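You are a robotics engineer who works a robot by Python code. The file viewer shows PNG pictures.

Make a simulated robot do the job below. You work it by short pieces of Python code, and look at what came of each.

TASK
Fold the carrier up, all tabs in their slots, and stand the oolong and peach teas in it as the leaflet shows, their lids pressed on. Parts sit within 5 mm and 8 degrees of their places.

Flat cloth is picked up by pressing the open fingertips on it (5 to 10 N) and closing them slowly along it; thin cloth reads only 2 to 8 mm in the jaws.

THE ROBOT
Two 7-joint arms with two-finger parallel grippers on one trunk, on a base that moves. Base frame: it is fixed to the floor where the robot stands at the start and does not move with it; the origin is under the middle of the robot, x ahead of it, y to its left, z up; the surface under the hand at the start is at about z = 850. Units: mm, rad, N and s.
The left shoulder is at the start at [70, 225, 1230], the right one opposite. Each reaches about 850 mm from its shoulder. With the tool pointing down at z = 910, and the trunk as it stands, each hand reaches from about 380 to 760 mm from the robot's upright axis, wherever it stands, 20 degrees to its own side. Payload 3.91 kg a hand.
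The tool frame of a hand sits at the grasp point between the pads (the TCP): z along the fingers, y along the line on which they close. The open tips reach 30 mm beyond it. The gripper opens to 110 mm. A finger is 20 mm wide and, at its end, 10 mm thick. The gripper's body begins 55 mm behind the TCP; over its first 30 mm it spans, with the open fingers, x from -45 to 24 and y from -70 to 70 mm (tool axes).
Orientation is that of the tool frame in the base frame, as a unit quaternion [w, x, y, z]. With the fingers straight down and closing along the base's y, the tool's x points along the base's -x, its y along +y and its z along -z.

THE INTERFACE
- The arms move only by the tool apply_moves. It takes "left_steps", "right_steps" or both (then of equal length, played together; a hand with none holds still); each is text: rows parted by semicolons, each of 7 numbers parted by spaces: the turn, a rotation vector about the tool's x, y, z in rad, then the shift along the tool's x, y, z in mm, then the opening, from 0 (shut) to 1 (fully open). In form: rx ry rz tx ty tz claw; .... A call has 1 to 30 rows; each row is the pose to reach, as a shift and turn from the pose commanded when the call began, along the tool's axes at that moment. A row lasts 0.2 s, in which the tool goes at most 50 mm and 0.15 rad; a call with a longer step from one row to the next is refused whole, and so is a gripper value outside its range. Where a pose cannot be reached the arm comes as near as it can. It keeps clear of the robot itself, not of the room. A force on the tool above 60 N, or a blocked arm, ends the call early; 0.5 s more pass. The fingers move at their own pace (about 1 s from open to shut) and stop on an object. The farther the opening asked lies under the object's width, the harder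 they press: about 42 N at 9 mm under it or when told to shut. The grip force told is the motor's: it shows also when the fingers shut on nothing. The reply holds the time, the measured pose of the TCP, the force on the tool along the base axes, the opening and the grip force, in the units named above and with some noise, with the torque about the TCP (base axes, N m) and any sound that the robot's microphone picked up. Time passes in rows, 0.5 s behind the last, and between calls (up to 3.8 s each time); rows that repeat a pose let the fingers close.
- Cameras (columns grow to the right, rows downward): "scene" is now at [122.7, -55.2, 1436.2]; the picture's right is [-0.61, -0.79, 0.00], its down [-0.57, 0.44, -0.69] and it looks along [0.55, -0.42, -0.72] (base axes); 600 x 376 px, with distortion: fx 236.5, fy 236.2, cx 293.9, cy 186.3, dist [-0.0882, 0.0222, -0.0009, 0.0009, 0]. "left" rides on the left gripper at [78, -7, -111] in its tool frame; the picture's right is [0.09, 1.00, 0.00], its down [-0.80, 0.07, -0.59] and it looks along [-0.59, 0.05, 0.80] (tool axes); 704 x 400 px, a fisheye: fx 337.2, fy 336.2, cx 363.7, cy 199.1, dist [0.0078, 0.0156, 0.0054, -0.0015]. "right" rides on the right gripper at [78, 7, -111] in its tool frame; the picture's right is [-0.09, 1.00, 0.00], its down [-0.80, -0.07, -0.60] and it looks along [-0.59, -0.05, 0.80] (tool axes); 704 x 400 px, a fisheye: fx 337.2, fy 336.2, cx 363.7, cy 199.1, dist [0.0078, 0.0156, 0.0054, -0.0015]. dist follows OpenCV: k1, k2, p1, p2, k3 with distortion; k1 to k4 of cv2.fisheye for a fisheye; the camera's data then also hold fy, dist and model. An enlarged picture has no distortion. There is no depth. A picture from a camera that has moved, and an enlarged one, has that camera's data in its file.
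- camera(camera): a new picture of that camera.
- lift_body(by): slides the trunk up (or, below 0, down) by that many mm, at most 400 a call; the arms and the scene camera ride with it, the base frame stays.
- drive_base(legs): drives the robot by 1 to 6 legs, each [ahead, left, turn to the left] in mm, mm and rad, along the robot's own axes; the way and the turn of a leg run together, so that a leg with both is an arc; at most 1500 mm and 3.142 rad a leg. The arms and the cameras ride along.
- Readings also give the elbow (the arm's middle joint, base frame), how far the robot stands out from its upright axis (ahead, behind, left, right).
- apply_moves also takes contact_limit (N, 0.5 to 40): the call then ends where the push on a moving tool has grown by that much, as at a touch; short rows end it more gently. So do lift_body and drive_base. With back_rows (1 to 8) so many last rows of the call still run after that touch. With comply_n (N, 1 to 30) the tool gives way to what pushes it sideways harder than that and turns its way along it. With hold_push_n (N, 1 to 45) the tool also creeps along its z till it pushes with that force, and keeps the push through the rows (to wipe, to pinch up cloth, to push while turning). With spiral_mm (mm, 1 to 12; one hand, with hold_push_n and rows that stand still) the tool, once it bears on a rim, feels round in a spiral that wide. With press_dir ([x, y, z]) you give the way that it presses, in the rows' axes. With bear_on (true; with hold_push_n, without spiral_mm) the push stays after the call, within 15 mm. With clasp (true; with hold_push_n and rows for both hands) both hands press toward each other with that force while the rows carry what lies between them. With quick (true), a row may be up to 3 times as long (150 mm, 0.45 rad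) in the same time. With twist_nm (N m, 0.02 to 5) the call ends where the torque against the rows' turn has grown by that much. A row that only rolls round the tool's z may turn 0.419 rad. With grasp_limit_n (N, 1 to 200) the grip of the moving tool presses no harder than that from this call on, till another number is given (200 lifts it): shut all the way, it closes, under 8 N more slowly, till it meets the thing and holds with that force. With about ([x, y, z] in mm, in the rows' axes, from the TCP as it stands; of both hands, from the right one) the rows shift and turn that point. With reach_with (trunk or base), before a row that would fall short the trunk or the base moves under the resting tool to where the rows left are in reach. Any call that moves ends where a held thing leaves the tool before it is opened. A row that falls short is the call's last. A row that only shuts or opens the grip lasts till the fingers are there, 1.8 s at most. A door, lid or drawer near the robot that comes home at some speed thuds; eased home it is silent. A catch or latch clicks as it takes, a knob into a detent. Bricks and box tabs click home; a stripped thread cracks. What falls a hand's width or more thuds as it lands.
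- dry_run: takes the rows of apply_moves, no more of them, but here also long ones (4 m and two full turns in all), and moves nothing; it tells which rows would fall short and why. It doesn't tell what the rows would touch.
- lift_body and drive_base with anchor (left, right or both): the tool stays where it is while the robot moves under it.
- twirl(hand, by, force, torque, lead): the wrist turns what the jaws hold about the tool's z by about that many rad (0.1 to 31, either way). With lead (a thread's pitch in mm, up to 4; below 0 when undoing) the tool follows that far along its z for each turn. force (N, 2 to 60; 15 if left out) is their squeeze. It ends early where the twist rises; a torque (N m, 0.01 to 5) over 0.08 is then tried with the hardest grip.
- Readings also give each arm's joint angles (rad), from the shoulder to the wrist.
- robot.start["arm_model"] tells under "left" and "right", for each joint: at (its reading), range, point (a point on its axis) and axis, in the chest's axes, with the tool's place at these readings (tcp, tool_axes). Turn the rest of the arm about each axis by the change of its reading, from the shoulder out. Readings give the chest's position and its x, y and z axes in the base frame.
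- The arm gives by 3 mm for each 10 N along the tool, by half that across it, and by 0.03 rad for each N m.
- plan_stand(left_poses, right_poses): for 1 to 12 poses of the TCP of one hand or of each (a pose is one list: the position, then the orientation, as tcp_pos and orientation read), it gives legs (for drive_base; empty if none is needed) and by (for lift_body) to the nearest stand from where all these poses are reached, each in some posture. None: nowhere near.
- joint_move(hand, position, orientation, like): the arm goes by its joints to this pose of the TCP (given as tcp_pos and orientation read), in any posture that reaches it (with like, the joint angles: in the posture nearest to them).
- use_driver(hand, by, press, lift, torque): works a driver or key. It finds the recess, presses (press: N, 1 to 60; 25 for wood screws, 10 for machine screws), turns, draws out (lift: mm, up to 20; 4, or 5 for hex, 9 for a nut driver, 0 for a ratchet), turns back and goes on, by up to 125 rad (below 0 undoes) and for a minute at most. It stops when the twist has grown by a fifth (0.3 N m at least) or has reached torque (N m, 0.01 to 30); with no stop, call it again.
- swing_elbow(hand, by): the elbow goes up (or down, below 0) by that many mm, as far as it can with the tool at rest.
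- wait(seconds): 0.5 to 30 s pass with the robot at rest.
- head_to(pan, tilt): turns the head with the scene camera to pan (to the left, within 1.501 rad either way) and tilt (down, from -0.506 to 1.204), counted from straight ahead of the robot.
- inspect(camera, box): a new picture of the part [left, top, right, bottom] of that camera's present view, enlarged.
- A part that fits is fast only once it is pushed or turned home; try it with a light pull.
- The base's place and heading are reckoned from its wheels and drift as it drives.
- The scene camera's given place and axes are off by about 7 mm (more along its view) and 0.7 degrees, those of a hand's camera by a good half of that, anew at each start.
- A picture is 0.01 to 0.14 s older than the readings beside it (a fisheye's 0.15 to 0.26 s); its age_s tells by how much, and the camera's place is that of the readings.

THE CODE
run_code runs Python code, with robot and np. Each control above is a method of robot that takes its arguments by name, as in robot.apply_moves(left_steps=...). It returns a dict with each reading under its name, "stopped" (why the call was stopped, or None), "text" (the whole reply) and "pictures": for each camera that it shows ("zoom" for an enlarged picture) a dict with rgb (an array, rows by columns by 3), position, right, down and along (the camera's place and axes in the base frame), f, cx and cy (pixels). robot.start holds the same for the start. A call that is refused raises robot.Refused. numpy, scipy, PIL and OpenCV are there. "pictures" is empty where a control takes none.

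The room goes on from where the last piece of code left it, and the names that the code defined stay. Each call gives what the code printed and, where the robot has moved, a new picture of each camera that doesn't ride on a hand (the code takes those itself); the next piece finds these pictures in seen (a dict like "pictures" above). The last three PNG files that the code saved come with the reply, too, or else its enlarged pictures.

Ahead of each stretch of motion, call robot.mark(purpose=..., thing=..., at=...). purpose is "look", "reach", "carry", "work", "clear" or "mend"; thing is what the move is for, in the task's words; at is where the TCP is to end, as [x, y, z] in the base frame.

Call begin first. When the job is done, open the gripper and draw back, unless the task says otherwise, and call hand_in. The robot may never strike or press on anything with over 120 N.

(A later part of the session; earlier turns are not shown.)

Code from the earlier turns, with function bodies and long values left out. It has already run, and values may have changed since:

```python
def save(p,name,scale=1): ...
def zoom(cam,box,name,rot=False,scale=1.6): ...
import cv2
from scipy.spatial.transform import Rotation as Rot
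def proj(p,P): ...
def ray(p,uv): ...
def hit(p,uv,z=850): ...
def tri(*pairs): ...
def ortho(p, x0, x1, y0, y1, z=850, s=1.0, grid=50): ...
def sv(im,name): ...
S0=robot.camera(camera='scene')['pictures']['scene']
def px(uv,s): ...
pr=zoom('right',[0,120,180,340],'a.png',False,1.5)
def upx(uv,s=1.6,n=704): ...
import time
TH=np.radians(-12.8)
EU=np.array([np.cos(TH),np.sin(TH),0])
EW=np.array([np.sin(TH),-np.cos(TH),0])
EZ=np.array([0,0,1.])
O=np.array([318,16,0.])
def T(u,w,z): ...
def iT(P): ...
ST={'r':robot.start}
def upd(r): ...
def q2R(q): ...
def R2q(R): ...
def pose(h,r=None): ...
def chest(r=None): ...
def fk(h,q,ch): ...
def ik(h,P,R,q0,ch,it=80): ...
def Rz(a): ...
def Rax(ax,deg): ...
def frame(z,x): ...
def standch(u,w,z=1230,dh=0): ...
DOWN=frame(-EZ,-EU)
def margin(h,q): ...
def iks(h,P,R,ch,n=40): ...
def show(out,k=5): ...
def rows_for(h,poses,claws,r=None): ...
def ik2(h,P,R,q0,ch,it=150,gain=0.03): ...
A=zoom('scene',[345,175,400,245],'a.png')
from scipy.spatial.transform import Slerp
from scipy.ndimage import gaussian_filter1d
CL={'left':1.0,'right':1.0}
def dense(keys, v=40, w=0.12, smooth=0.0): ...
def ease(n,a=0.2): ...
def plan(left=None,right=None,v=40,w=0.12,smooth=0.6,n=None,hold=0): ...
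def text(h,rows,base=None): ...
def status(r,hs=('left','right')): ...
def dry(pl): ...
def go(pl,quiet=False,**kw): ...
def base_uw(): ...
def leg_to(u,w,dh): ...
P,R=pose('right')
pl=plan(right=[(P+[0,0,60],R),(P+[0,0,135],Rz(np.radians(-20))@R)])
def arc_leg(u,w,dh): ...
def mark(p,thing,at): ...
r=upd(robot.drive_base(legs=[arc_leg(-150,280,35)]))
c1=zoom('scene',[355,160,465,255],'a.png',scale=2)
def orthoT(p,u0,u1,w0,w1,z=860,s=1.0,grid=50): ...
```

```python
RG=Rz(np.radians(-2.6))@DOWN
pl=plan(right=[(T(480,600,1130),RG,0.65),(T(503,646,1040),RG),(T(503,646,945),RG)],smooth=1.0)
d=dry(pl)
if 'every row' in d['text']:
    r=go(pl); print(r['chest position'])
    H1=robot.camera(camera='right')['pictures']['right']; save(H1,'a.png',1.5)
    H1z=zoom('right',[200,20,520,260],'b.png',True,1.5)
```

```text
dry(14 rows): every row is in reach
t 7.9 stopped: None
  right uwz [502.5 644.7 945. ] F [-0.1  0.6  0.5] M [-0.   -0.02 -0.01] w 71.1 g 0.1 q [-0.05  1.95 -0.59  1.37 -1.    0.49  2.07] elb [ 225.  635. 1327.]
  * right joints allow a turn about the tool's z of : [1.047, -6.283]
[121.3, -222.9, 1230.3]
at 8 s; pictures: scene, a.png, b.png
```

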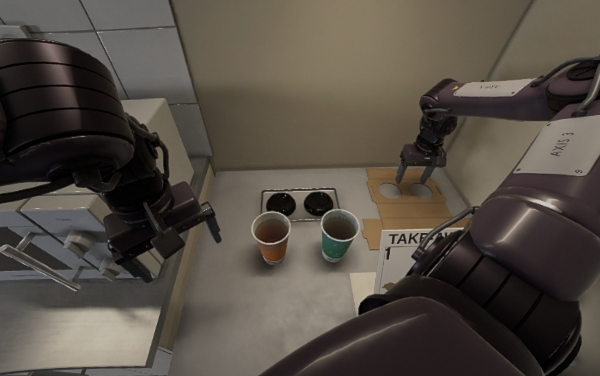

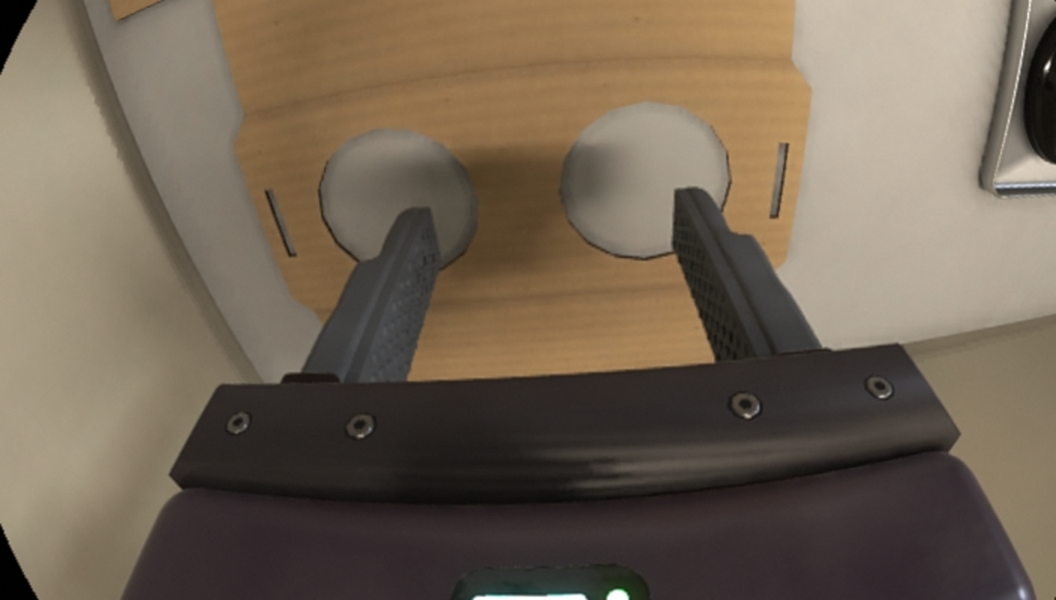

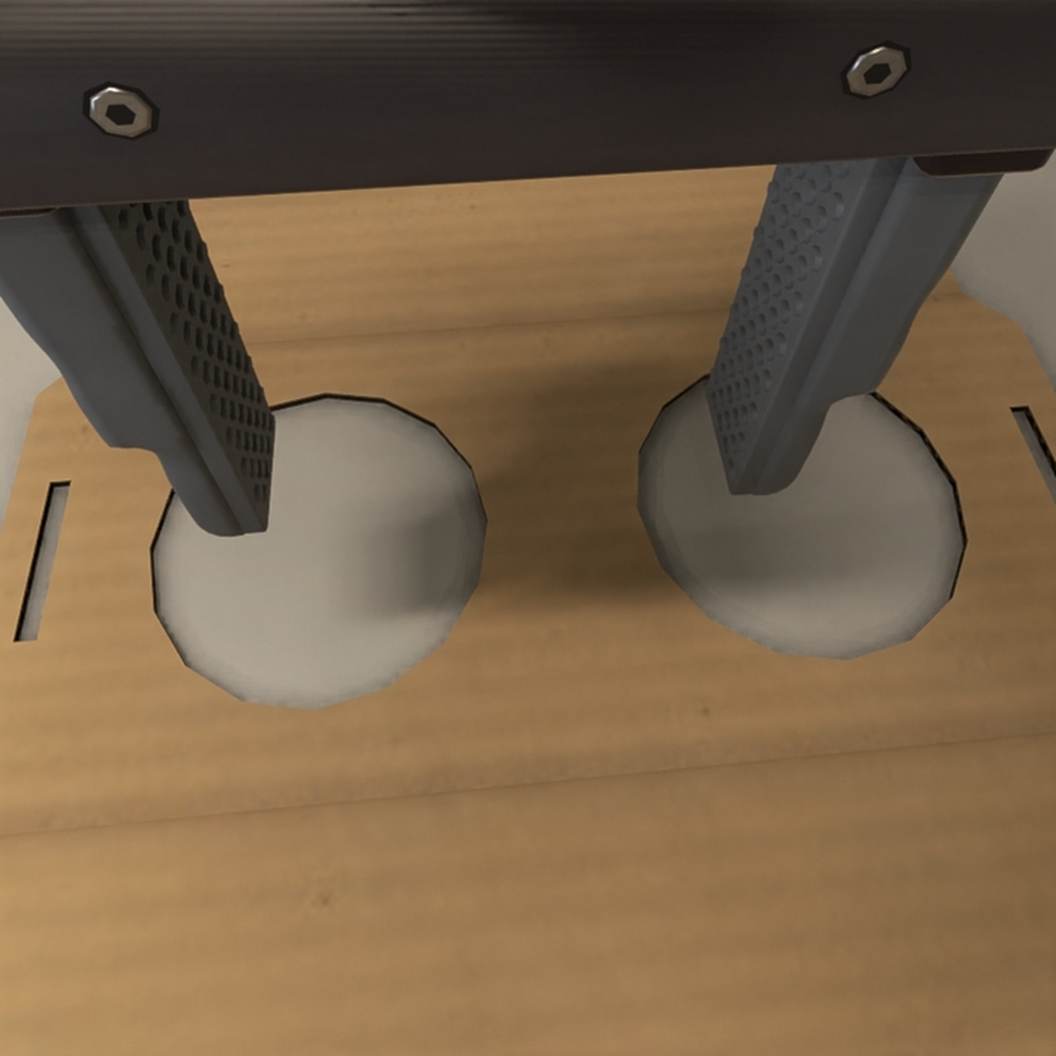

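```python
P,R=pose('right')
obs={(10,35.5):(267,530),(-10,35.5):(274,420),(10,-35.5):(730,493),(-10,-35.5):(706,392)}
for (x,y),uv in obs.items():
    X=P+R@np.array([x,y,30]); pp=proj(H1z,X); o=upx(uv,1.5)
    w_=ray(H1z,o); t=((P+R[:,2]*30-H1z['position'])@R[:,2])/(w_@R[:,2]); print((x,y),pp,o,R.T@(H1z['position']+t*w_-P))
for a,b in [((275,209),(48,482)),((303,269),(38,640)),((790,210),(1011,408))]:
    X,e=tri((c1,px(a,2)),(H1z,upx(b,1.5))); print(iT(X),e)
sv(orthoT(H1z,400,600,520,780,860,4,grid=20),'c.png')
```

```text
(10, 35.5) [501.6 367.9] [525.17 349.83] [14.32 41.02 30.  ]
(-10, 35.5) [498.01 436.55] [520.5  423.17] [-6.37 41.24 30.  ]
(10, -35.5) [219.98 390.16] [216.5 374.5] [ 14.35 -35.39  30.  ]
(-10, -35.5) [236.15 455.81] [232.5  441.83] [ -5.5  -35.54  30.  ]
[538.95 536.6  852.44] [0.5 0.5]
[501.55 539.67 851.7 ] [0.7 0.7]
[530.56 775.19 850.18] [3.1 3.1]
at 8 s; pictures: c.png
```

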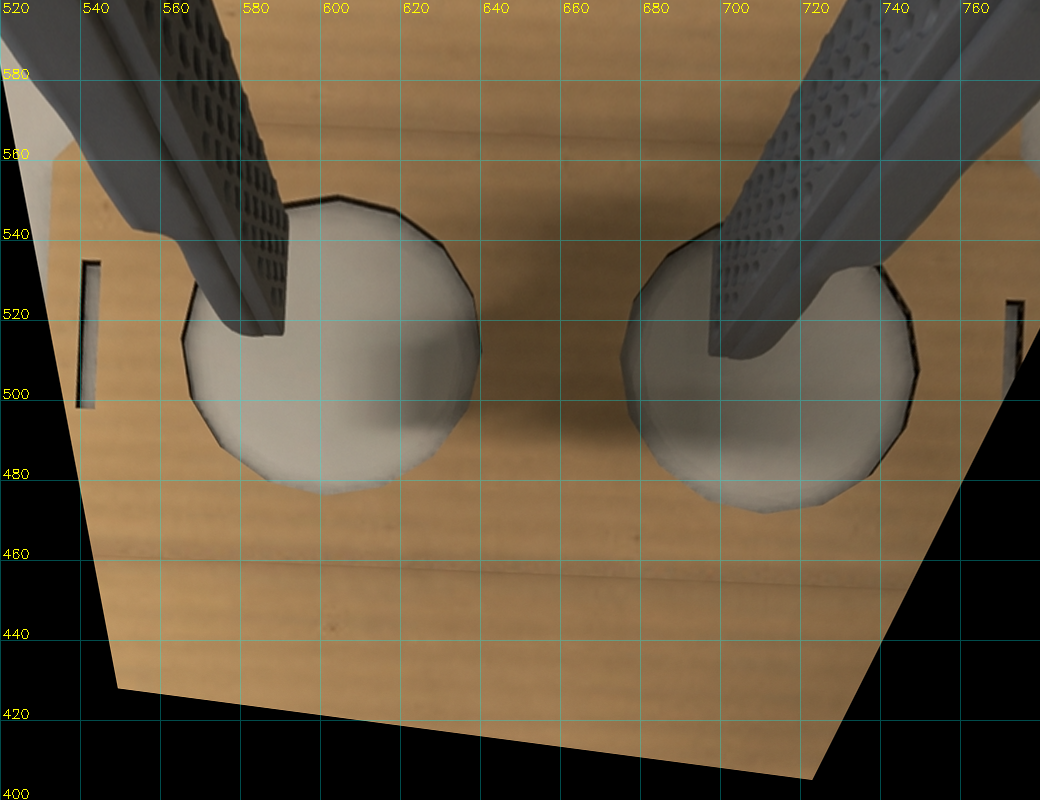

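```python
COFF={'right':np.array([-4.2,-2.9,0]),'left':np.zeros(3)}
def fix(p,h):
    p=dict(p); p['position']=p['position']+pose(h)[1]@COFF[h]; return p
def hz(h,box,name=None,rot=True,scale=1.5):
    return fix(zoom(h,box,name or '/tmp/x.png',rot,scale),h)
pl=plan(right=[(T(519,661,903),RG,0.6)],v=20)
r=go(pl)
H2z=hz('right',[190,20,530,280],'b.png')
sv(orthoT(H2z,440,590,540,780,852,4,grid=20),'c.png')
```

```text
t 9.8 stopped: None
  right uwz [519.6 661.  903.9] F [0.4 0.2 0.3] M [ 0.01 -0.    0.02] w 66.2 g 0.0 q [-0.34  1.84 -0.35  1.19 -0.98  0.49  2.  ] elb [ 247.  631. 1290.]
  * right joints allow a turn about the tool's z of : [1.222, -6.283]
at 10 s; pictures: scene, b.png, c.png
```

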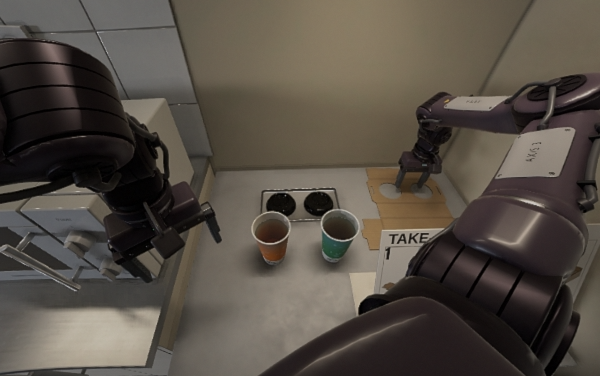

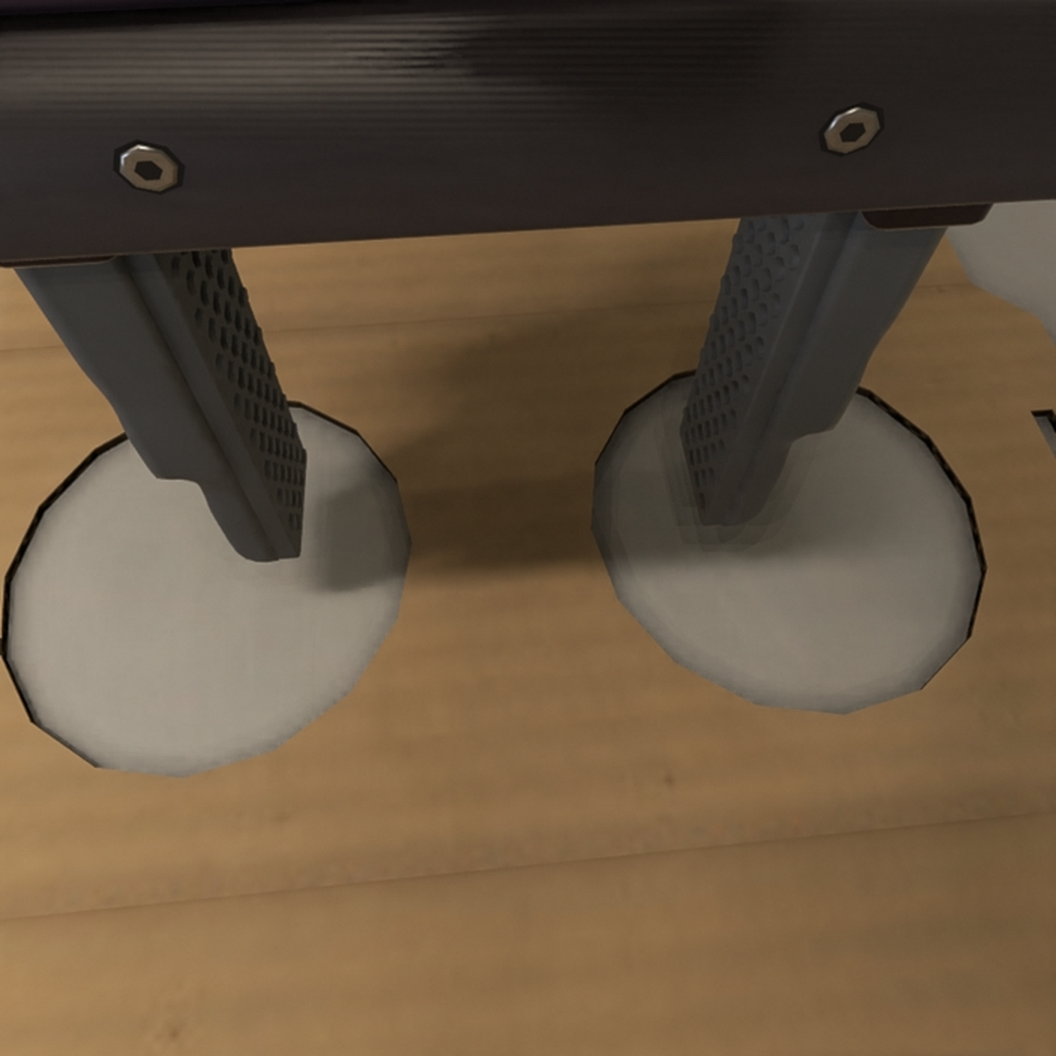

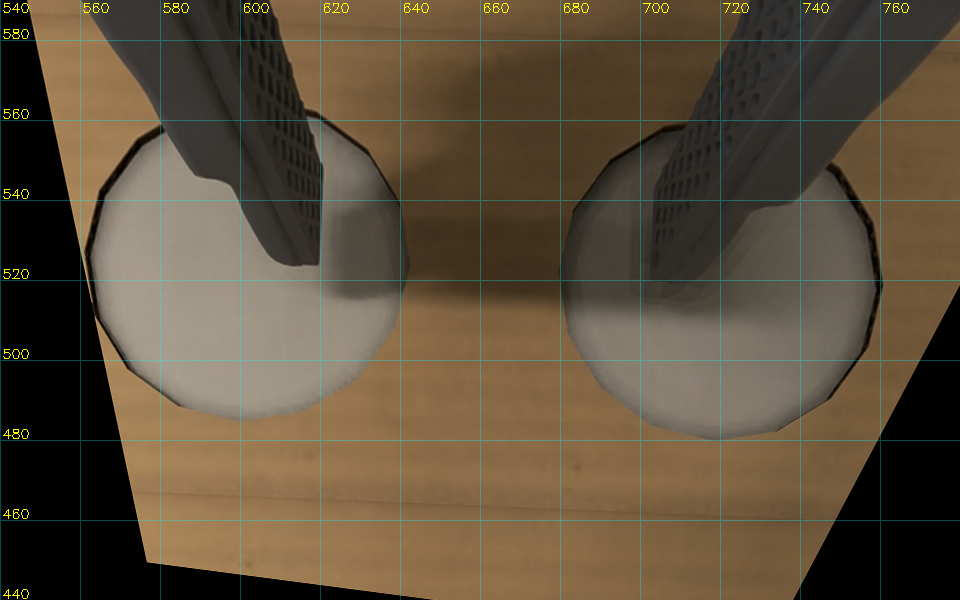

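```python
H1f=dict(H1z); H1f['position']=H1z['position']+RG@COFF['right']
for a,b in [((706,712),(669,779)),((320,899),(175,1033)),((1011,408),(1031,412)),((487,520),(412,543)),((967,540),(986,568))]:
    X,e=tri((H1f,upx(a,1.5)),(H2z,upx(b,1.5))); print(iT(X),e)
P,R=pose('right')
for uv in [(300,556),(306,450),(701,524),(681,436)]:
    o=upx(uv,1.5); w_=ray(H2z,o); t=((P+R[:,2]*30-H2z['position'])@R[:,2])/(w_@R[:,2]); print(R.T@(H2z['position']+t*w_-P))
print(iT(H2z['position']))
```

```text
[477.91 690.24 823.  ] [0.6 0.6]
[448.14 604.69 858.62] [0.7 0.7]
[511.84 749.67 895.51] [1.4 1.4]
[513.73 643.48 869.54] [1.6 1.6]
[493.36 741.17 875.83] [1.5 1.5]
[ 7.6  36.34 30.  ]
[-14.12  36.45  30.  ]
[  7.73 -35.42  30.  ]
[-10.94 -35.62  30.  ]
[ 445.87  653.56 1016.59]
at 10 s; pictures: none, as the robot has not moved
```

```python
pl=plan(right=[(T(517,661,876),RG,0.6)],n=10)
r=go(pl,contact_limit=3); print(r['text'][-300:])
H3z=hz('right',[190,20,530,280],'b.png')
P,R=pose('right'); zt=P[2]-30
sv(orthoT(H3z,440,590,540,780,zt+2,4,grid=20),'c.png')
```

```text
t 12.3 stopped: stopped in row 10 (right hand): the force on the tool changed by as much as was asked; the commanded pose now lies on the row's line, as far along as the tool got
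  right uwz [516.9 662.4 879.6] F [ 0.6 -0.2  0.8] M [ 0.02  0.02 -0.01] w 66.2 g 0.5 q [-0.46  1.81 -0.26  1.16 -0.95  0.47  2.01] elb [ 249.  631. 1279.]
  * right joints allow a turn about the tool's z of : [1.222, -6.109]
  * stopped in row 10 (right hand) : the force on the tool changed by as much as was asked; the commanded pose now lies on the row's line, as far along as the tool got
-223.0, 1230.2]
chest axes: [[0.9241, 0.3823, -0.0032], [-0.3822, 0.9241, 0.0028], [0.004, -0.0014, 1.0]]
head pan, tilt: [-0.654, 0.801]
stopped in row 10 (right hand): the force on the tool changed by as much as was asked; the commanded pose now lies on the row's line, as far along as the tool got
at 12 s; pictures: scene, b.png, c.png
```

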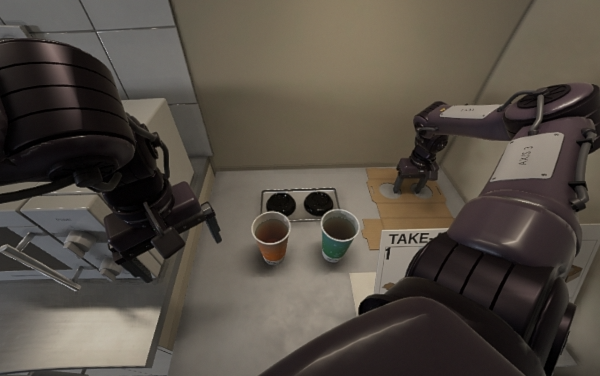

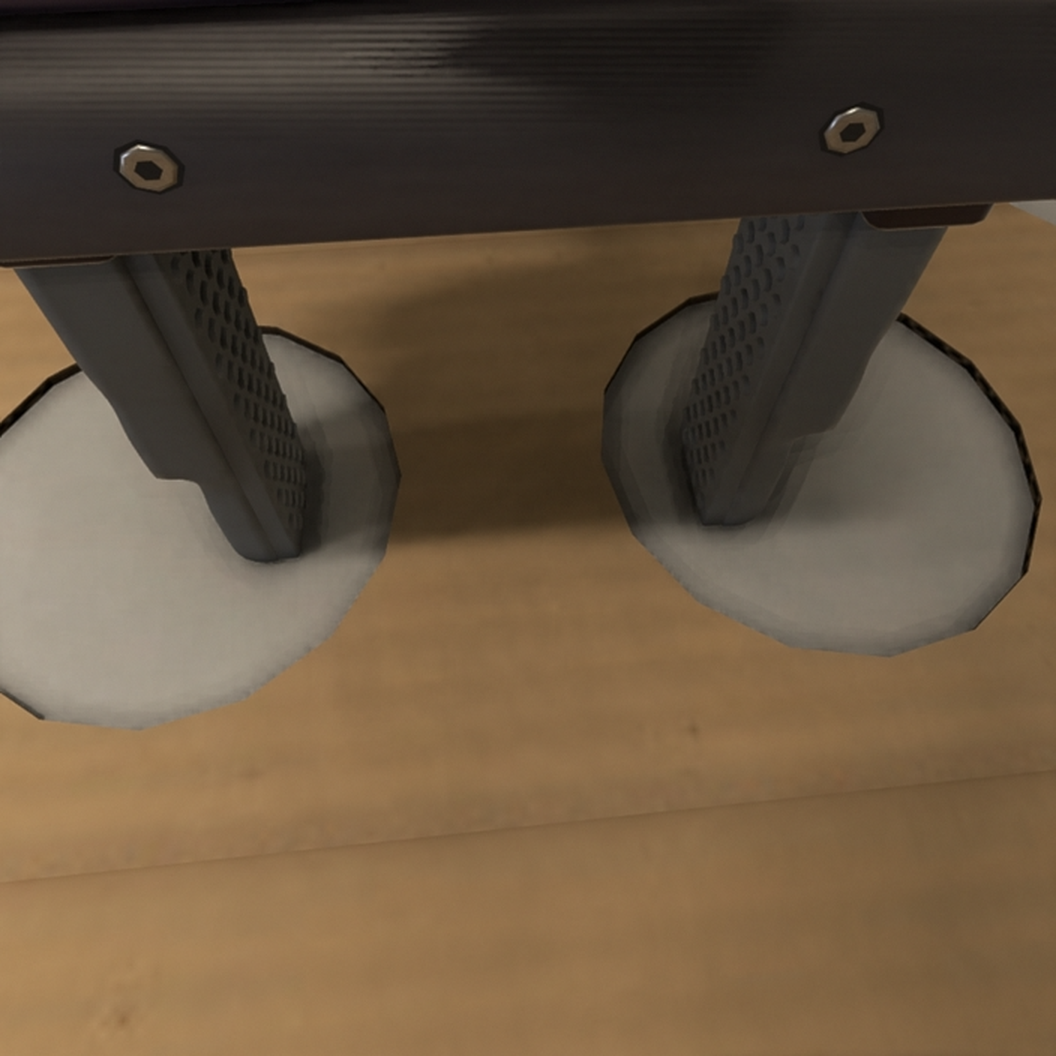

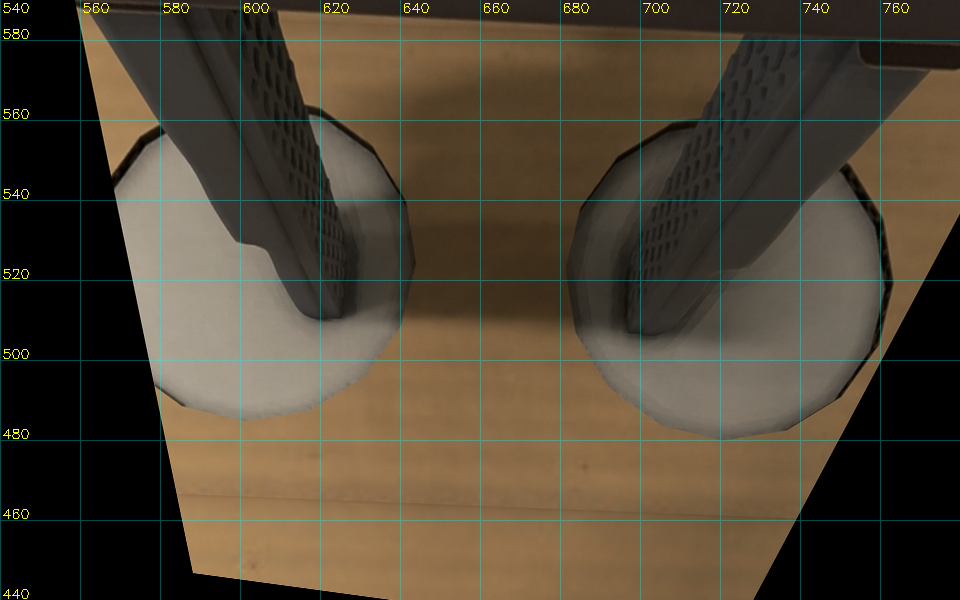

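```python
ZT=849.6
P,R=pose('right'); print(Rot.from_matrix(R@RG.T).as_rotvec()*57.3)
Pg=T(520,663,879.0)
rows=[(T(519,662.8,879.7),RG,0.55),(Pg,RG,0.45),(Pg,RG,0.0)]
r=go({'right':rows},grasp_limit_n=15)
H4z=hz('right',[190,20,530,280],'b.png')
```

```text
[-0.1   0.13 -0.34]
t 15.3 stopped: None
  right uwz [519.7 661.6 879.8] F [-0.1  0.5  2.4] M [ 0.01 -0.03  0.  ] w 37.8 g 12.5 q [-0.5   1.81 -0.23  1.15 -0.94  0.48  2.  ] elb [ 252.  631. 1280.]
  * right joints allow a turn about the tool's z of : [1.222, -6.109]
at 15 s; pictures: scene, b.png
```

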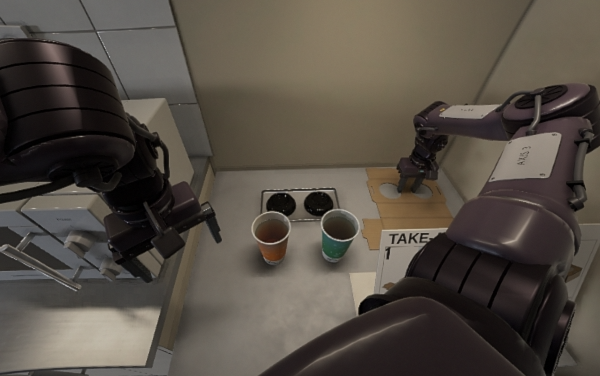

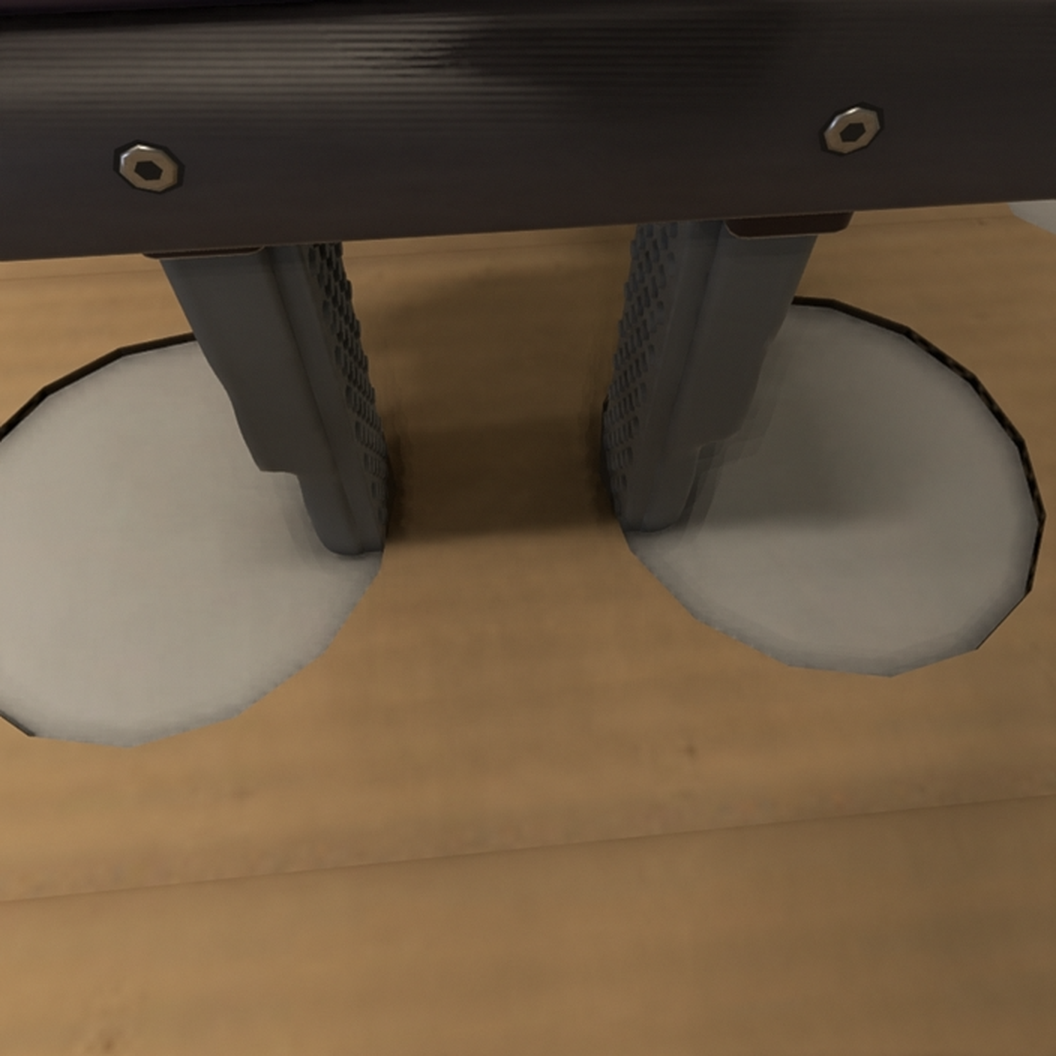

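```python
mark('carry','carrier',T(510,645,930))
pl=plan(right=[(T(510,645,930),RG,0.0)],v=10)
r=go(pl)
c3=zoom('scene',[345,150,465,260],'a.png',scale=2)
H5=robot.camera(camera='right')['pictures']['right']; save(H5,'b.png',1.5)
L5=zoom('left',[0,60,140,260],'c.png',True,1.5)
```

```text
t 17.1 stopped: None
  right uwz [509.7 646.4 929. ] F [-1.1 -0.3 -0.2] M [-0.03  0.03  0.01] w 37.8 g 11.9 q [-0.12  1.88 -0.49  1.3  -1.04  0.46  2.02] elb [ 233.  638. 1307.]
  * right joints allow a turn about the tool's z of : [1.047, -6.283]
at 17 s; pictures: scene, a.png, b.png, c.png
```

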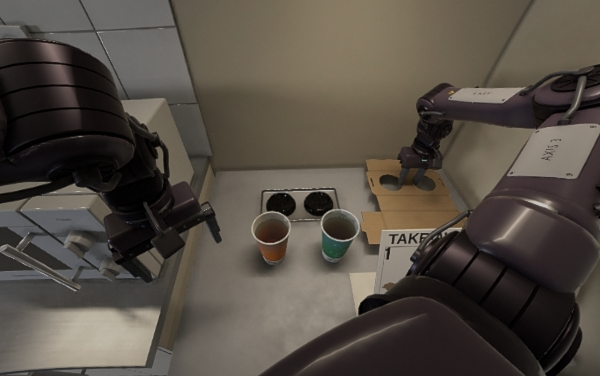

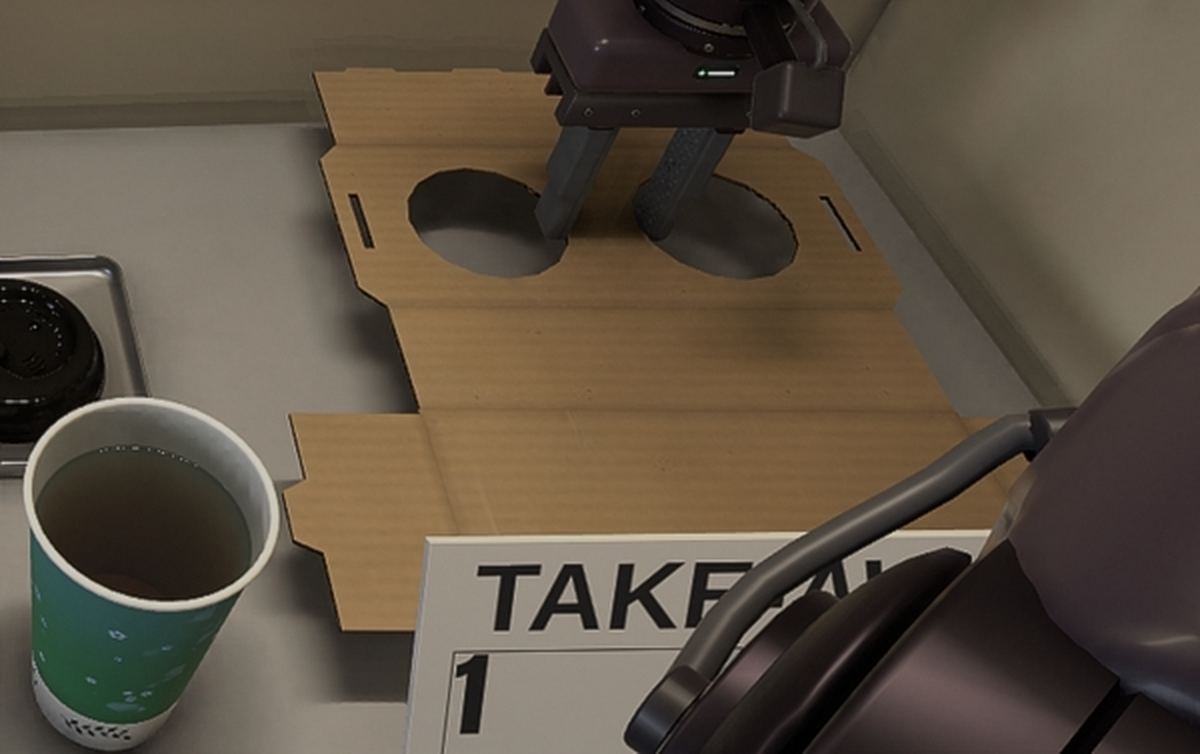

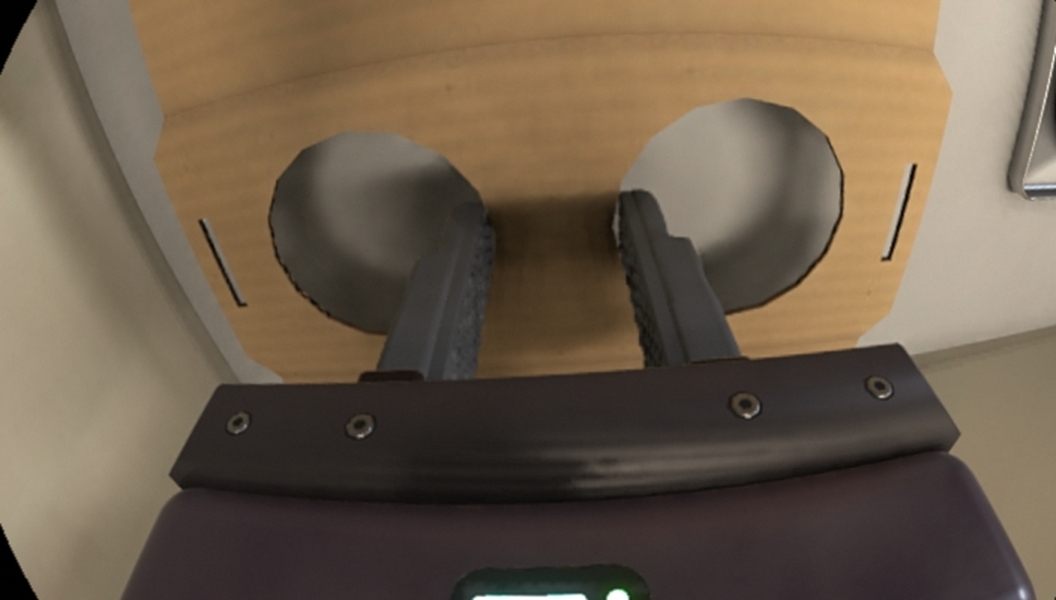

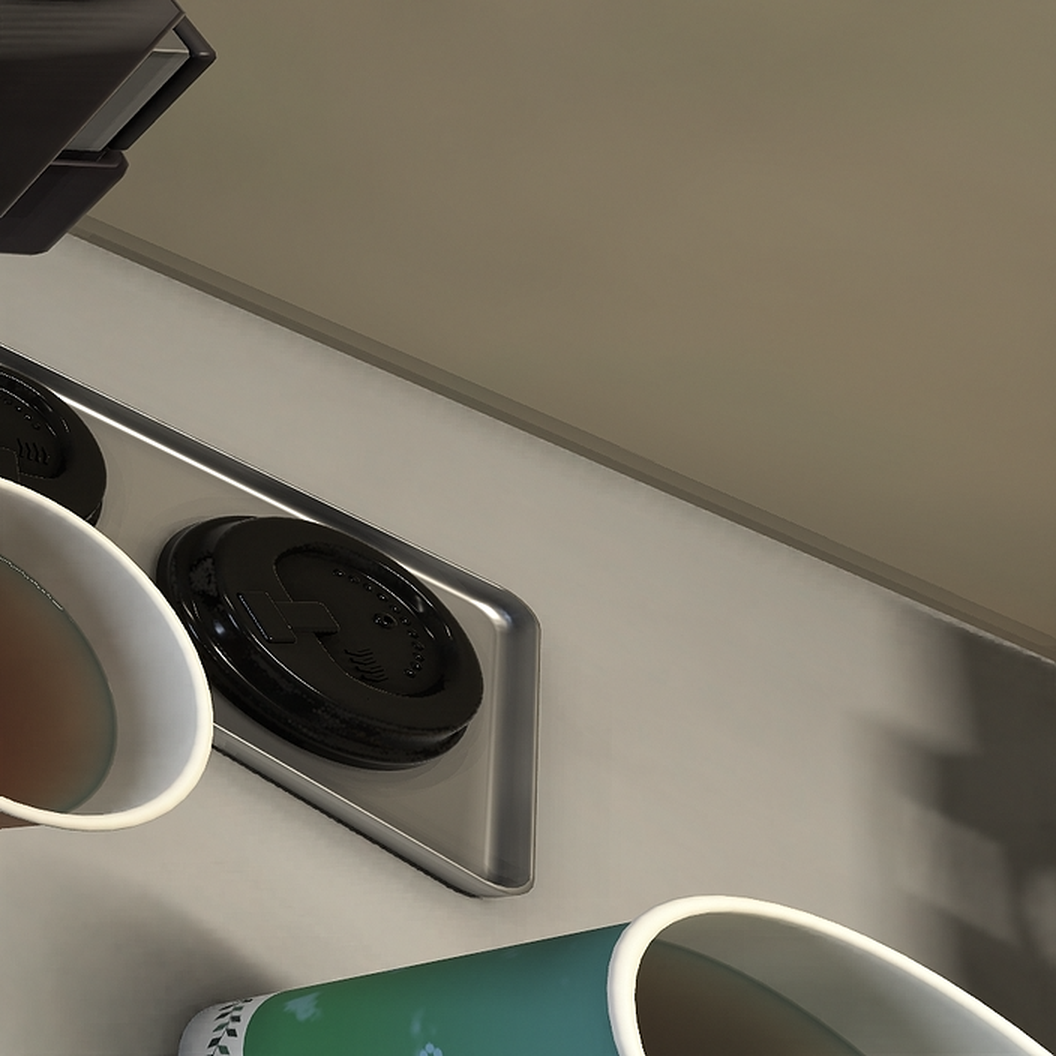

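```python
pts1=dict(flapF=(269,695),flapB=(213,457),baseBL=(354,455),topBL=(318,337),topFL=(260,153),farL=(235,72),farR=(714,72),topFR=(760,156),topBR=(873,336),baseBR=(937,454),tabA=(205,545),tabB=(217,597),tabRa=(229,529),tabRb=(249,612),slotA=(275,209),slotB=(303,269),slotRA=(790,210),slotRB=(836,273))
pts3=dict(flapF=(342,631),flapB=(289,415),baseBL=(420,412),topBL=(387,306),topFL=(335,146),farL=(314,72))
W1={k:iT(hit(c1,px(v,2),852)) for k,v in pts1.items()}
for k,v in W1.items(): print(k,v.round(1), (iT(hit(c3,px(pts3[k],2),901.2))-v).round(1) if k in pts3 else '')
```

```text
flapF [299.1 470.3 852. ] [-10.6 -16.1  49.2]
flapB [403.6 475.5 852. ] [ -9.9 -16.8  49.2]
baseBL [402.3 532.2 852. ] [ -9.3 -16.   49.2]
topBL [463.5 535.1 852. ] [ -8.7 -15.9  49.2]
topFL [574.9 539.5 852. ] [-10.3 -16.   49.2]
farL [631.5 541.9 852. ] [ -7.9 -14.6  49.2]
farR [622.4 776.3 852. ] 
topFR [563.9 772.2 852. ] 
topBR [454.9 770.7 852. ] 
baseBR [393.7 765.8 852. ] 
tabA [362.7 462.4 852. ] 
tabB [339.9 461.5 852. ] 
tabRa [369.6 473.4 852. ] 
tabRb [333.  471.8 852. ] 
slotA [538.7 536.8 852. ] 
slotB [502.1 539.4 852. ] 
slotRA [529. 770. 852.] 
slotRB [490.7 772.3 852. ]
at 17 s; pictures: none, as the robot has not moved
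```

```python
WC=215; UW=120
def flap_pose(side,deg,r=37,u=-75,wc=WC,z=851):
    # side -1 left, +1 right
    out=side*EW*np.cos(np.radians(deg))+EZ*np.sin(np.radians(deg))
    return T(u,wc+side*117,z)+r*out, frame(EU,out)
seqL=[flap_pose(-1,d) for d in (0,55,110)]+[flap_pose(1,d) for d in (0,55,110)]
seqR=[(T(UW,WC,880),DOWN),(T(170,WC,1080),DOWN),(T(-30,WC,960),DOWN)]
import itertools
res=[]
t0=time.time()
for u,w,z,dh in itertools.product((-560,-480),(200,300,400),(1130,1230),(0,20,35)):
    ch=standch(u,w,z,dh); best=None
    for q0 in ([0.3,0.5,-0.5,1.6,0,0,0],[1.0,0.8,-1.2,1.6,0,0,-1.0]):
        q=q0; ms=[];qs=[]
        for P,R in seqL:
            q,e,a,pts=ik2('left',P,R,q,ch,50); ms.append(margin('left',q).min()-e/20-a*5); qs.append(q)
        if best is None or min(ms)>min(best[0]): best=(ms,qs)
    q=ST['r']['right_joint angles']; mr=[]
    for P,R in seqR:
        q,e,a,pts=ik2('right',P,R,q,ch,60); mr.append(margin('right',q).min()-e/20-a*5)
    res.append((min(min(best[0]),min(mr)),(u,w,z,dh),np.round(best[0],2),np.round(mr,2),best[1][0],best[1][3]))
res.sort(key=lambda t:-t[0])
for x in res[:20]: print(*x[1:])
print(time.time()-t0)
a=zoom('left',[0,0,60,60],'a.png',True,1.2); b=zoom('left',[600,0,704,120],'b.png',True,1.2)
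```

```text
(-480, 400, 1230, 35) [ 0.91  0.8   0.25 -7.51 -0.76  0.31] [-8.33 -7.05 -6.08] [ 0.13  0.58 -0.94  1.61  0.35  0.19 -1.03] [ 0.96 -0.4  -2.57  1.11  1.47 -1.26 -3.  ]
(-560, 300, 1130, 35) [ 0.75  0.73  0.28 -9.21 -5.    0.16] [-1.01 -9.13 -0.54] [ 0.3   0.35 -1.06  1.72  0.39 -0.17 -1.17] [ 1.44 -0.4  -2.45  1.39  0.39 -1.48 -2.73]
(-480, 400, 1130, 35) [ 0.6   0.51  0.2  -6.41 -0.92  0.03] [-4.62 -9.63 -2.9 ] [ 0.14  0.7  -0.86  1.92  0.28 -0.05 -1.01] [ 1.29 -0.4  -2.57  1.5   1.47 -1.46 -3.  ]
(-480, 300, 1130, 35) [  0.56   0.49   0.12 -10.63  -5.8   -3.32] [ 0.02 -3.09 -1.88] [ 0.39  0.63 -1.38  1.95  0.68 -0.22 -1.08] [ 1.55 -0.4  -2.51  1.65  0.5  -1.76 -2.72]
(-560, 300, 1230, 35) [  0.72   0.7    0.36 -11.06  -1.42   0.14] [-4.98 -6.16 -1.66] [ 0.42  0.32 -1.35  1.38  0.62  0.01 -0.96] [ 0.97 -0.4  -2.57  0.92  0.86 -1.34 -3.  ]
(-480, 300, 1130, 20) [ 0.42  0.34 -0.41 -6.9   0.05  0.14] [ -7.23 -11.56  -2.77] [ 0.24  0.85 -1.32  2.09  0.93 -0.21 -1.11] [ 1.57 -0.4  -2.57  1.66  0.82 -1.93 -2.89]
(-560, 200, 1230, 20) [  0.66   0.6    0.13 -11.72  -7.17  -1.33] [ -8.55 -10.33   0.  ] [ 0.08  0.26 -1.07  1.52  0.71  0.04 -1.27] [ 0.96 -0.4  -2.57  0.86  0.47 -1.5  -2.81]
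(-480, 200, 1130, 20) [  0.44   0.41  -2.41 -11.95  -5.91  -2.62] [-0.65 -6.24 -0.86] [ 0.17  0.53 -1.37  2.02  1.02 -0.21 -1.4 ] [ 1.38 -0.4  -2.52  1.44  0.68 -1.91 -2.99]
(-480, 300, 1230, 20) [  0.73   0.64   0.05 -11.99  -2.19   0.03] [-10.16  -9.72  -5.38] [-0.14  0.59 -0.9   1.78  0.65  0.13 -1.18] [ 0.8  -0.4  -2.57  0.78  1.47 -1.69 -3.  ]
(-560, 200, 1130, 20) [ 0.55  0.45 -0.05 -8.81 -6.38 -3.4 ] [ -5.57 -12.25   0.04] [ 0.36  0.42 -1.34  1.82  0.92 -0.32 -1.25] [ 1.3  -0.4  -2.34  1.22  0.19 -1.59 -2.7 ]
(-480, 300, 1230, 35) [  0.84   0.77   0.17 -12.28  -1.19   0.3 ] [-2.61 -0.32 -3.09] [ 0.07  0.44 -1.06  1.65  0.46  0.12 -1.21] [ 0.56 -0.4  -2.57  0.68  1.47 -1.15 -3.  ]
(-560, 400, 1230, 35) [ 0.8   0.89  0.39 -5.07  0.18  0.4 ] [-11.08 -12.35  -4.73] [ 0.33  0.4  -0.99  1.36  0.31  0.17 -1.  ] [ 1.11 -0.4  -2.57  1.08  1.02 -1.25 -3.  ]
(-560, 400, 1130, 35) [ 0.84  0.76  0.35 -3.75  0.15  0.36] [ -8.43 -13.92  -1.8 ] [ 0.36  0.51 -0.94  1.68  0.24 -0.08 -0.98] [ 1.6  -0.4  -2.56  1.54  0.54 -1.44 -2.68]
(-480, 200, 1230, 20) [  0.71   0.57  -0.35 -15.    -7.2    0.1 ] [-4.34 -3.56 -1.75] [-0.12  0.38 -1.06  1.72  0.76  0.12 -1.36] [ 0.32 -0.4  -2.57  0.32  1.47 -1.17 -3.  ]
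(-560, 300, 1230, 20) [ 0.86  0.72  0.2  -4.68 -3.5  -1.62] [-13.7  -15.1   -5.36] [ 0.08  0.46 -0.93  1.59  0.58  0.07 -1.12] [ 1.19 -0.4  -2.57  1.15  0.4  -1.55 -2.59]
(-480, 200, 1230, 0) [ 0.51  0.45 -1.5  -8.16  0.03  0.03] [-15.35 -15.62  -7.42] [-0.39  0.47 -0.84  1.86  0.96  0.18 -1.32] [ 0.52 -0.4  -2.53  0.53  1.47 -1.33 -3.  ]
(-480, 200, 1130, 35) [  0.62   0.51  -0.5  -15.85 -12.78 -10.04] [ 0.14 -0.02 -1.19] [ 0.32  0.38 -1.49  1.89  0.84 -0.25 -1.32] [ 1.33 -0.4  -2.43  1.48  0.26 -1.8  -2.71]
(-480, 400, 1230, 20) [ 0.77  0.66  0.18 -7.93 -3.17  0.31] [-16.06 -15.84 -10.89] [-0.15  0.76 -0.74  1.75  0.55  0.19 -0.97] [ 0.7  -0.06 -2.32  1.34  1.47 -0.82 -3.  ]
(-560, 200, 1130, 35) [  0.56   0.58   0.24 -16.15 -14.1   -6.  ] [ 0.18 -4.76 -0.05] [ 0.25  0.15 -1.21  1.67  0.57 -0.2  -1.35] [ 1.28 -0.4  -2.42  1.24  0.29 -1.55 -2.77]
(-560, 300, 1130, 20) [ 0.63  0.56  0.15 -1.48  0.03  0.1 ] [-11.4  -16.22  -3.92] [ 0.39  0.7  -1.26  1.89  0.78 -0.28 -1.01] [ 1.47 -0.4  -2.41  1.48  0.32 -1.61 -2.66]
6.649630546569824
at 17 s; pictures: a.png, b.png
```

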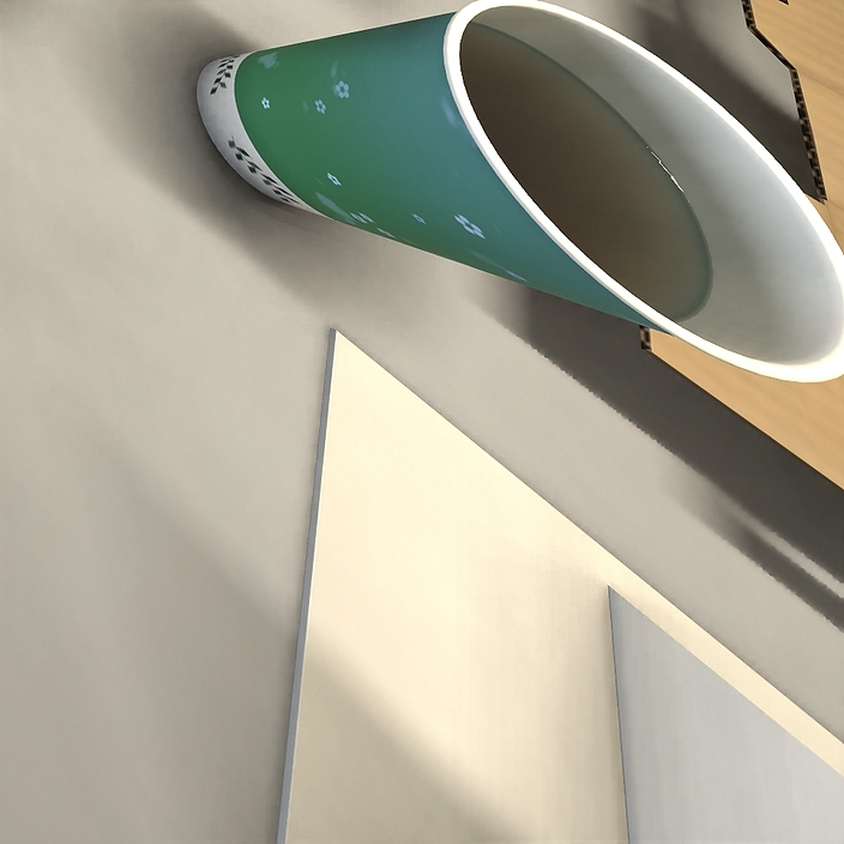

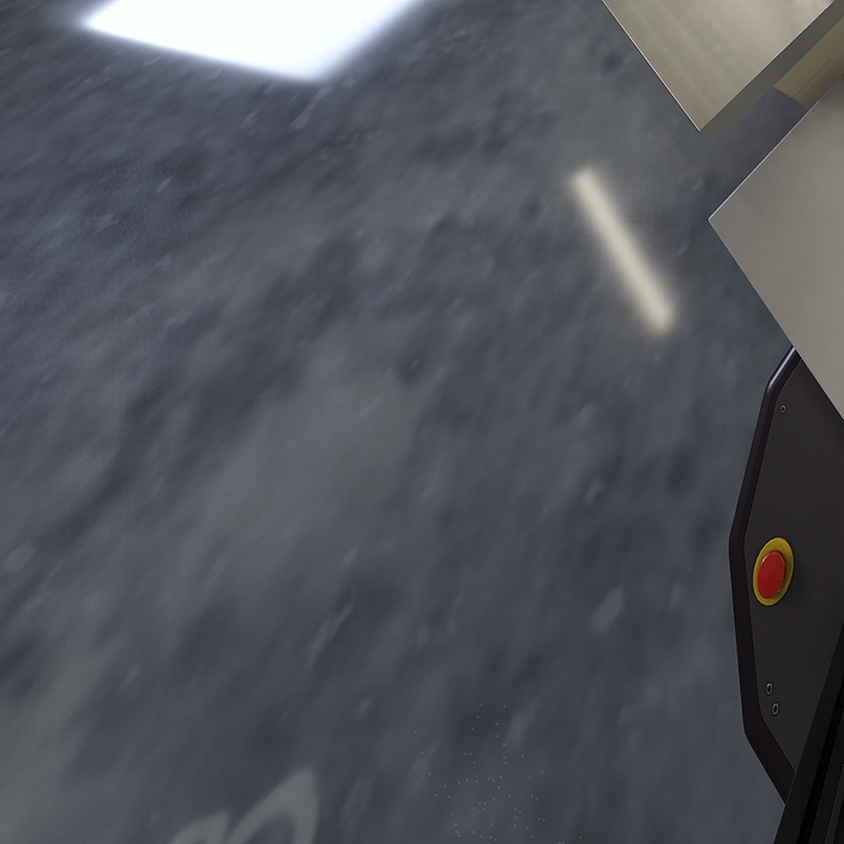

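```python
def edge_hit(pa,uva,uvb,pb,uv):
    n=np.cross(ray(pa,uva),ray(pa,uvb)); w=ray(pb,uv); o=pb['position']; return o+w*(n@(pa['position']-o)/(n@w))
print('TR',iT(edge_hit(c1,px((363,546),2),px((1170,536),2),S0,px((1155,280),2.5))))
print('TL via right cam edge',iT(edge_hit(pr,px((0,714),1.5),px((790,777),1.5),c1,px((363,546),2))))
print('TL via S0 left edge',iT(edge_hit(A,px((322,600),1.6),px((248,5),1.6),c1,px((363,546),2))))
print(iT(c1['position']))
for z in (1100,1120,1140): print(iT(hit(c1,px((363,546),2),z)))
# stand search for: right hand pinching, left hand holding
def flap_poseR(side,deg,r=37,u=-75,wc=WC,z=851):
    out=side*EW*np.cos(np.radians(deg))+EZ*np.sin(np.radians(deg))
    return T(u,wc+side*117,z)+r*out, frame(EU,out*side)
seqR=[flap_poseR(1,d) for d in (0,55,110)]+[flap_poseR(-1,d) for d in (0,55,110)]
seqL=[(T(UW,WC,880),DOWN),(T(170,WC,1080),DOWN),(T(-30,WC,960),DOWN)]
res=[]
for u,w,z,dh in itertools.product((-560,-500,-440),(0,100,200),(1130,1230),(0,-20,-35)):
    ch=standch(u,w,z,dh); q=[0.3,0.5,0.8,1.6,0,0,1.0]; ms=[];qs=[]
    for P,R in seqR:
        q,e,a,pts=ik2('right',P,R,q,ch,50); ms.append(margin('right',q).min()-e/20-a*5); qs.append(q)
    ml=[]; ql=[]
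    for yaw in (0,):
      q=[2.0,0.3,-2.0,1.4,-1.0,0.6,2.9]
      for P,R in seqL:
        q,e,a,pts=ik2('left',P,Rz(yaw)@R,q,ch,60); ml.append(margin('left',q)[:6].min()-e/20-a*5); ql.append(q)
    res.append((min(min(ms),min(ml)),(u,w,z,dh),np.round(ms,2),np.round(ml,2),qs[0],ql[0]))
res.sort(key=lambda t:-t[0])
for x in res[:14]: print(*x[1:])
```

```text
TR [ 192.27  842.41 1099.78]
TL via right cam edge [ 190.33  397.94 1119.65]
TL via S0 left edge [ 177.02  388.13 1140.66]
[ -10.25  250.09 1436.2 ]
[ 202.78  407.12 1100.  ]
[ 190.11  397.77 1120.  ]
[ 177.43  388.43 1140.  ]
(-440, 200, 1230, 0) [ 0.34  0.43 -1.1   0.11  0.16  0.24] [ 0.28  0.11 -0.63] [-0.81  0.17 -0.32  1.98  0.38  0.42 -1.53] [ 1.62 -0.08 -2.07  0.97 -1.18  0.32  2.67]
(-500, 200, 1130, -35) [ 0.53  0.51  0.05 -1.12  0.02  0.1 ] [ 0.18 -0.8  -1.16] [-0.22  0.13 -0.78  1.91  0.17 -0.09 -1.65] [ 2.05  0.89 -2.24  1.58 -1.29  0.29  2.81]
(-500, 200, 1230, -20) [ 0.59  0.58 -0.   -1.5   0.05  0.15] [ 0.3   0.16 -0.57] [-0.35  0.19 -0.61  1.75  0.29  0.21 -1.56] [ 1.66  0.42 -2.07  1.17 -1.17  0.25  2.7 ]
(-440, 200, 1230, -20) [ 0.61  0.51 -0.56  0.06  0.14  0.22] [ 0.24  0.19 -1.59] [-0.54  0.23 -0.56  1.87  0.25  0.29 -1.6 ] [ 1.63  0.55 -1.96  1.46 -1.22  0.09  2.84]
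(-500, 100, 1230, -35) [0.71 0.8  0.2  0.22 0.26 0.31] [ 0.23  0.13 -1.76] [-0.06  0.3  -0.71  1.61  0.13  0.18 -1.35] [ 1.61  0.61 -1.96  1.23 -1.24  0.15  2.82]
(-440, 200, 1230, -35) [0.62 0.53 0.01 0.03 0.12 0.2 ] [ 0.23  0.09 -2.05] [-0.35  0.22 -0.74  1.76  0.16  0.22 -1.62] [ 1.66  1.   -1.98  1.73 -1.24 -0.    2.9 ]
(-500, 100, 1130, -35) [0.59 0.51 0.16 0.26 0.28 0.33] [ 0.17 -1.56 -2.07] [-0.09  0.33 -0.64  1.92  0.07 -0.09 -1.36] [ 1.91  0.61 -2.12  1.34 -1.3   0.35  2.89]
(-440, 200, 1130, -20) [ 0.32  0.25 -2.12  0.12  0.15  0.23] [ 0.19  0.12 -1.8 ] [-0.63  0.23 -0.54  2.2   0.21  0.06 -1.71] [ 1.93  0.55 -2.06  1.57 -1.28  0.31  2.91]
(-440, 200, 1130, -35) [ 0.44  0.38 -1.1   0.09  0.14  0.21] [ 0.14  0.   -2.25] [-0.43  0.2  -0.71  2.07  0.11 -0.03 -1.71] [ 2.07  0.99 -2.19  1.83 -1.33  0.21  2.97]
(-500, 0, 1230, -35) [0.87 0.87 0.27 0.45 0.45 0.43] [ 0.21 -2.43 -2.25] [ 0.07  0.47 -0.67  1.53  0.09  0.25 -1.14] [ 1.56  0.23 -1.99  0.78 -1.26  0.29  2.78]
(-440, 100, 1230, -20) [0.63 0.53 0.03 0.39 0.43 0.47] [ 0.19  0.17 -2.59] [-0.51  0.43 -0.4   1.88  0.22  0.29 -1.36] [ 1.57  0.23 -1.9   1.15 -1.27  0.13  2.85]
(-440, 100, 1130, -20) [ 0.3   0.21 -0.71  0.41  0.43  0.48] [ 0.15  0.01 -2.83] [-0.61  0.45 -0.3   2.21  0.16  0.05 -1.38] [ 1.83  0.24 -1.98  1.27 -1.32  0.35  2.93]
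(-440, 100, 1230, -35) [0.75 0.65 0.12 0.34 0.4  0.44] [ 0.15  0.12 -2.83] [-0.24  0.4  -0.64  1.76  0.11  0.22 -1.38] [ 1.53  0.71 -1.79  1.48 -1.32 -0.01  2.96]
(-500, 100, 1230, -20) [0.75 0.65 0.11 0.31 0.34 0.38] [ 0.26 -2.85 -1.29] [-0.31  0.38 -0.47  1.77  0.23  0.21 -1.33] [ 1.59  0.08 -2.08  0.79 -1.21  0.37  2.7 ]
at 17 s; pictures: none, as the robot has not moved
```

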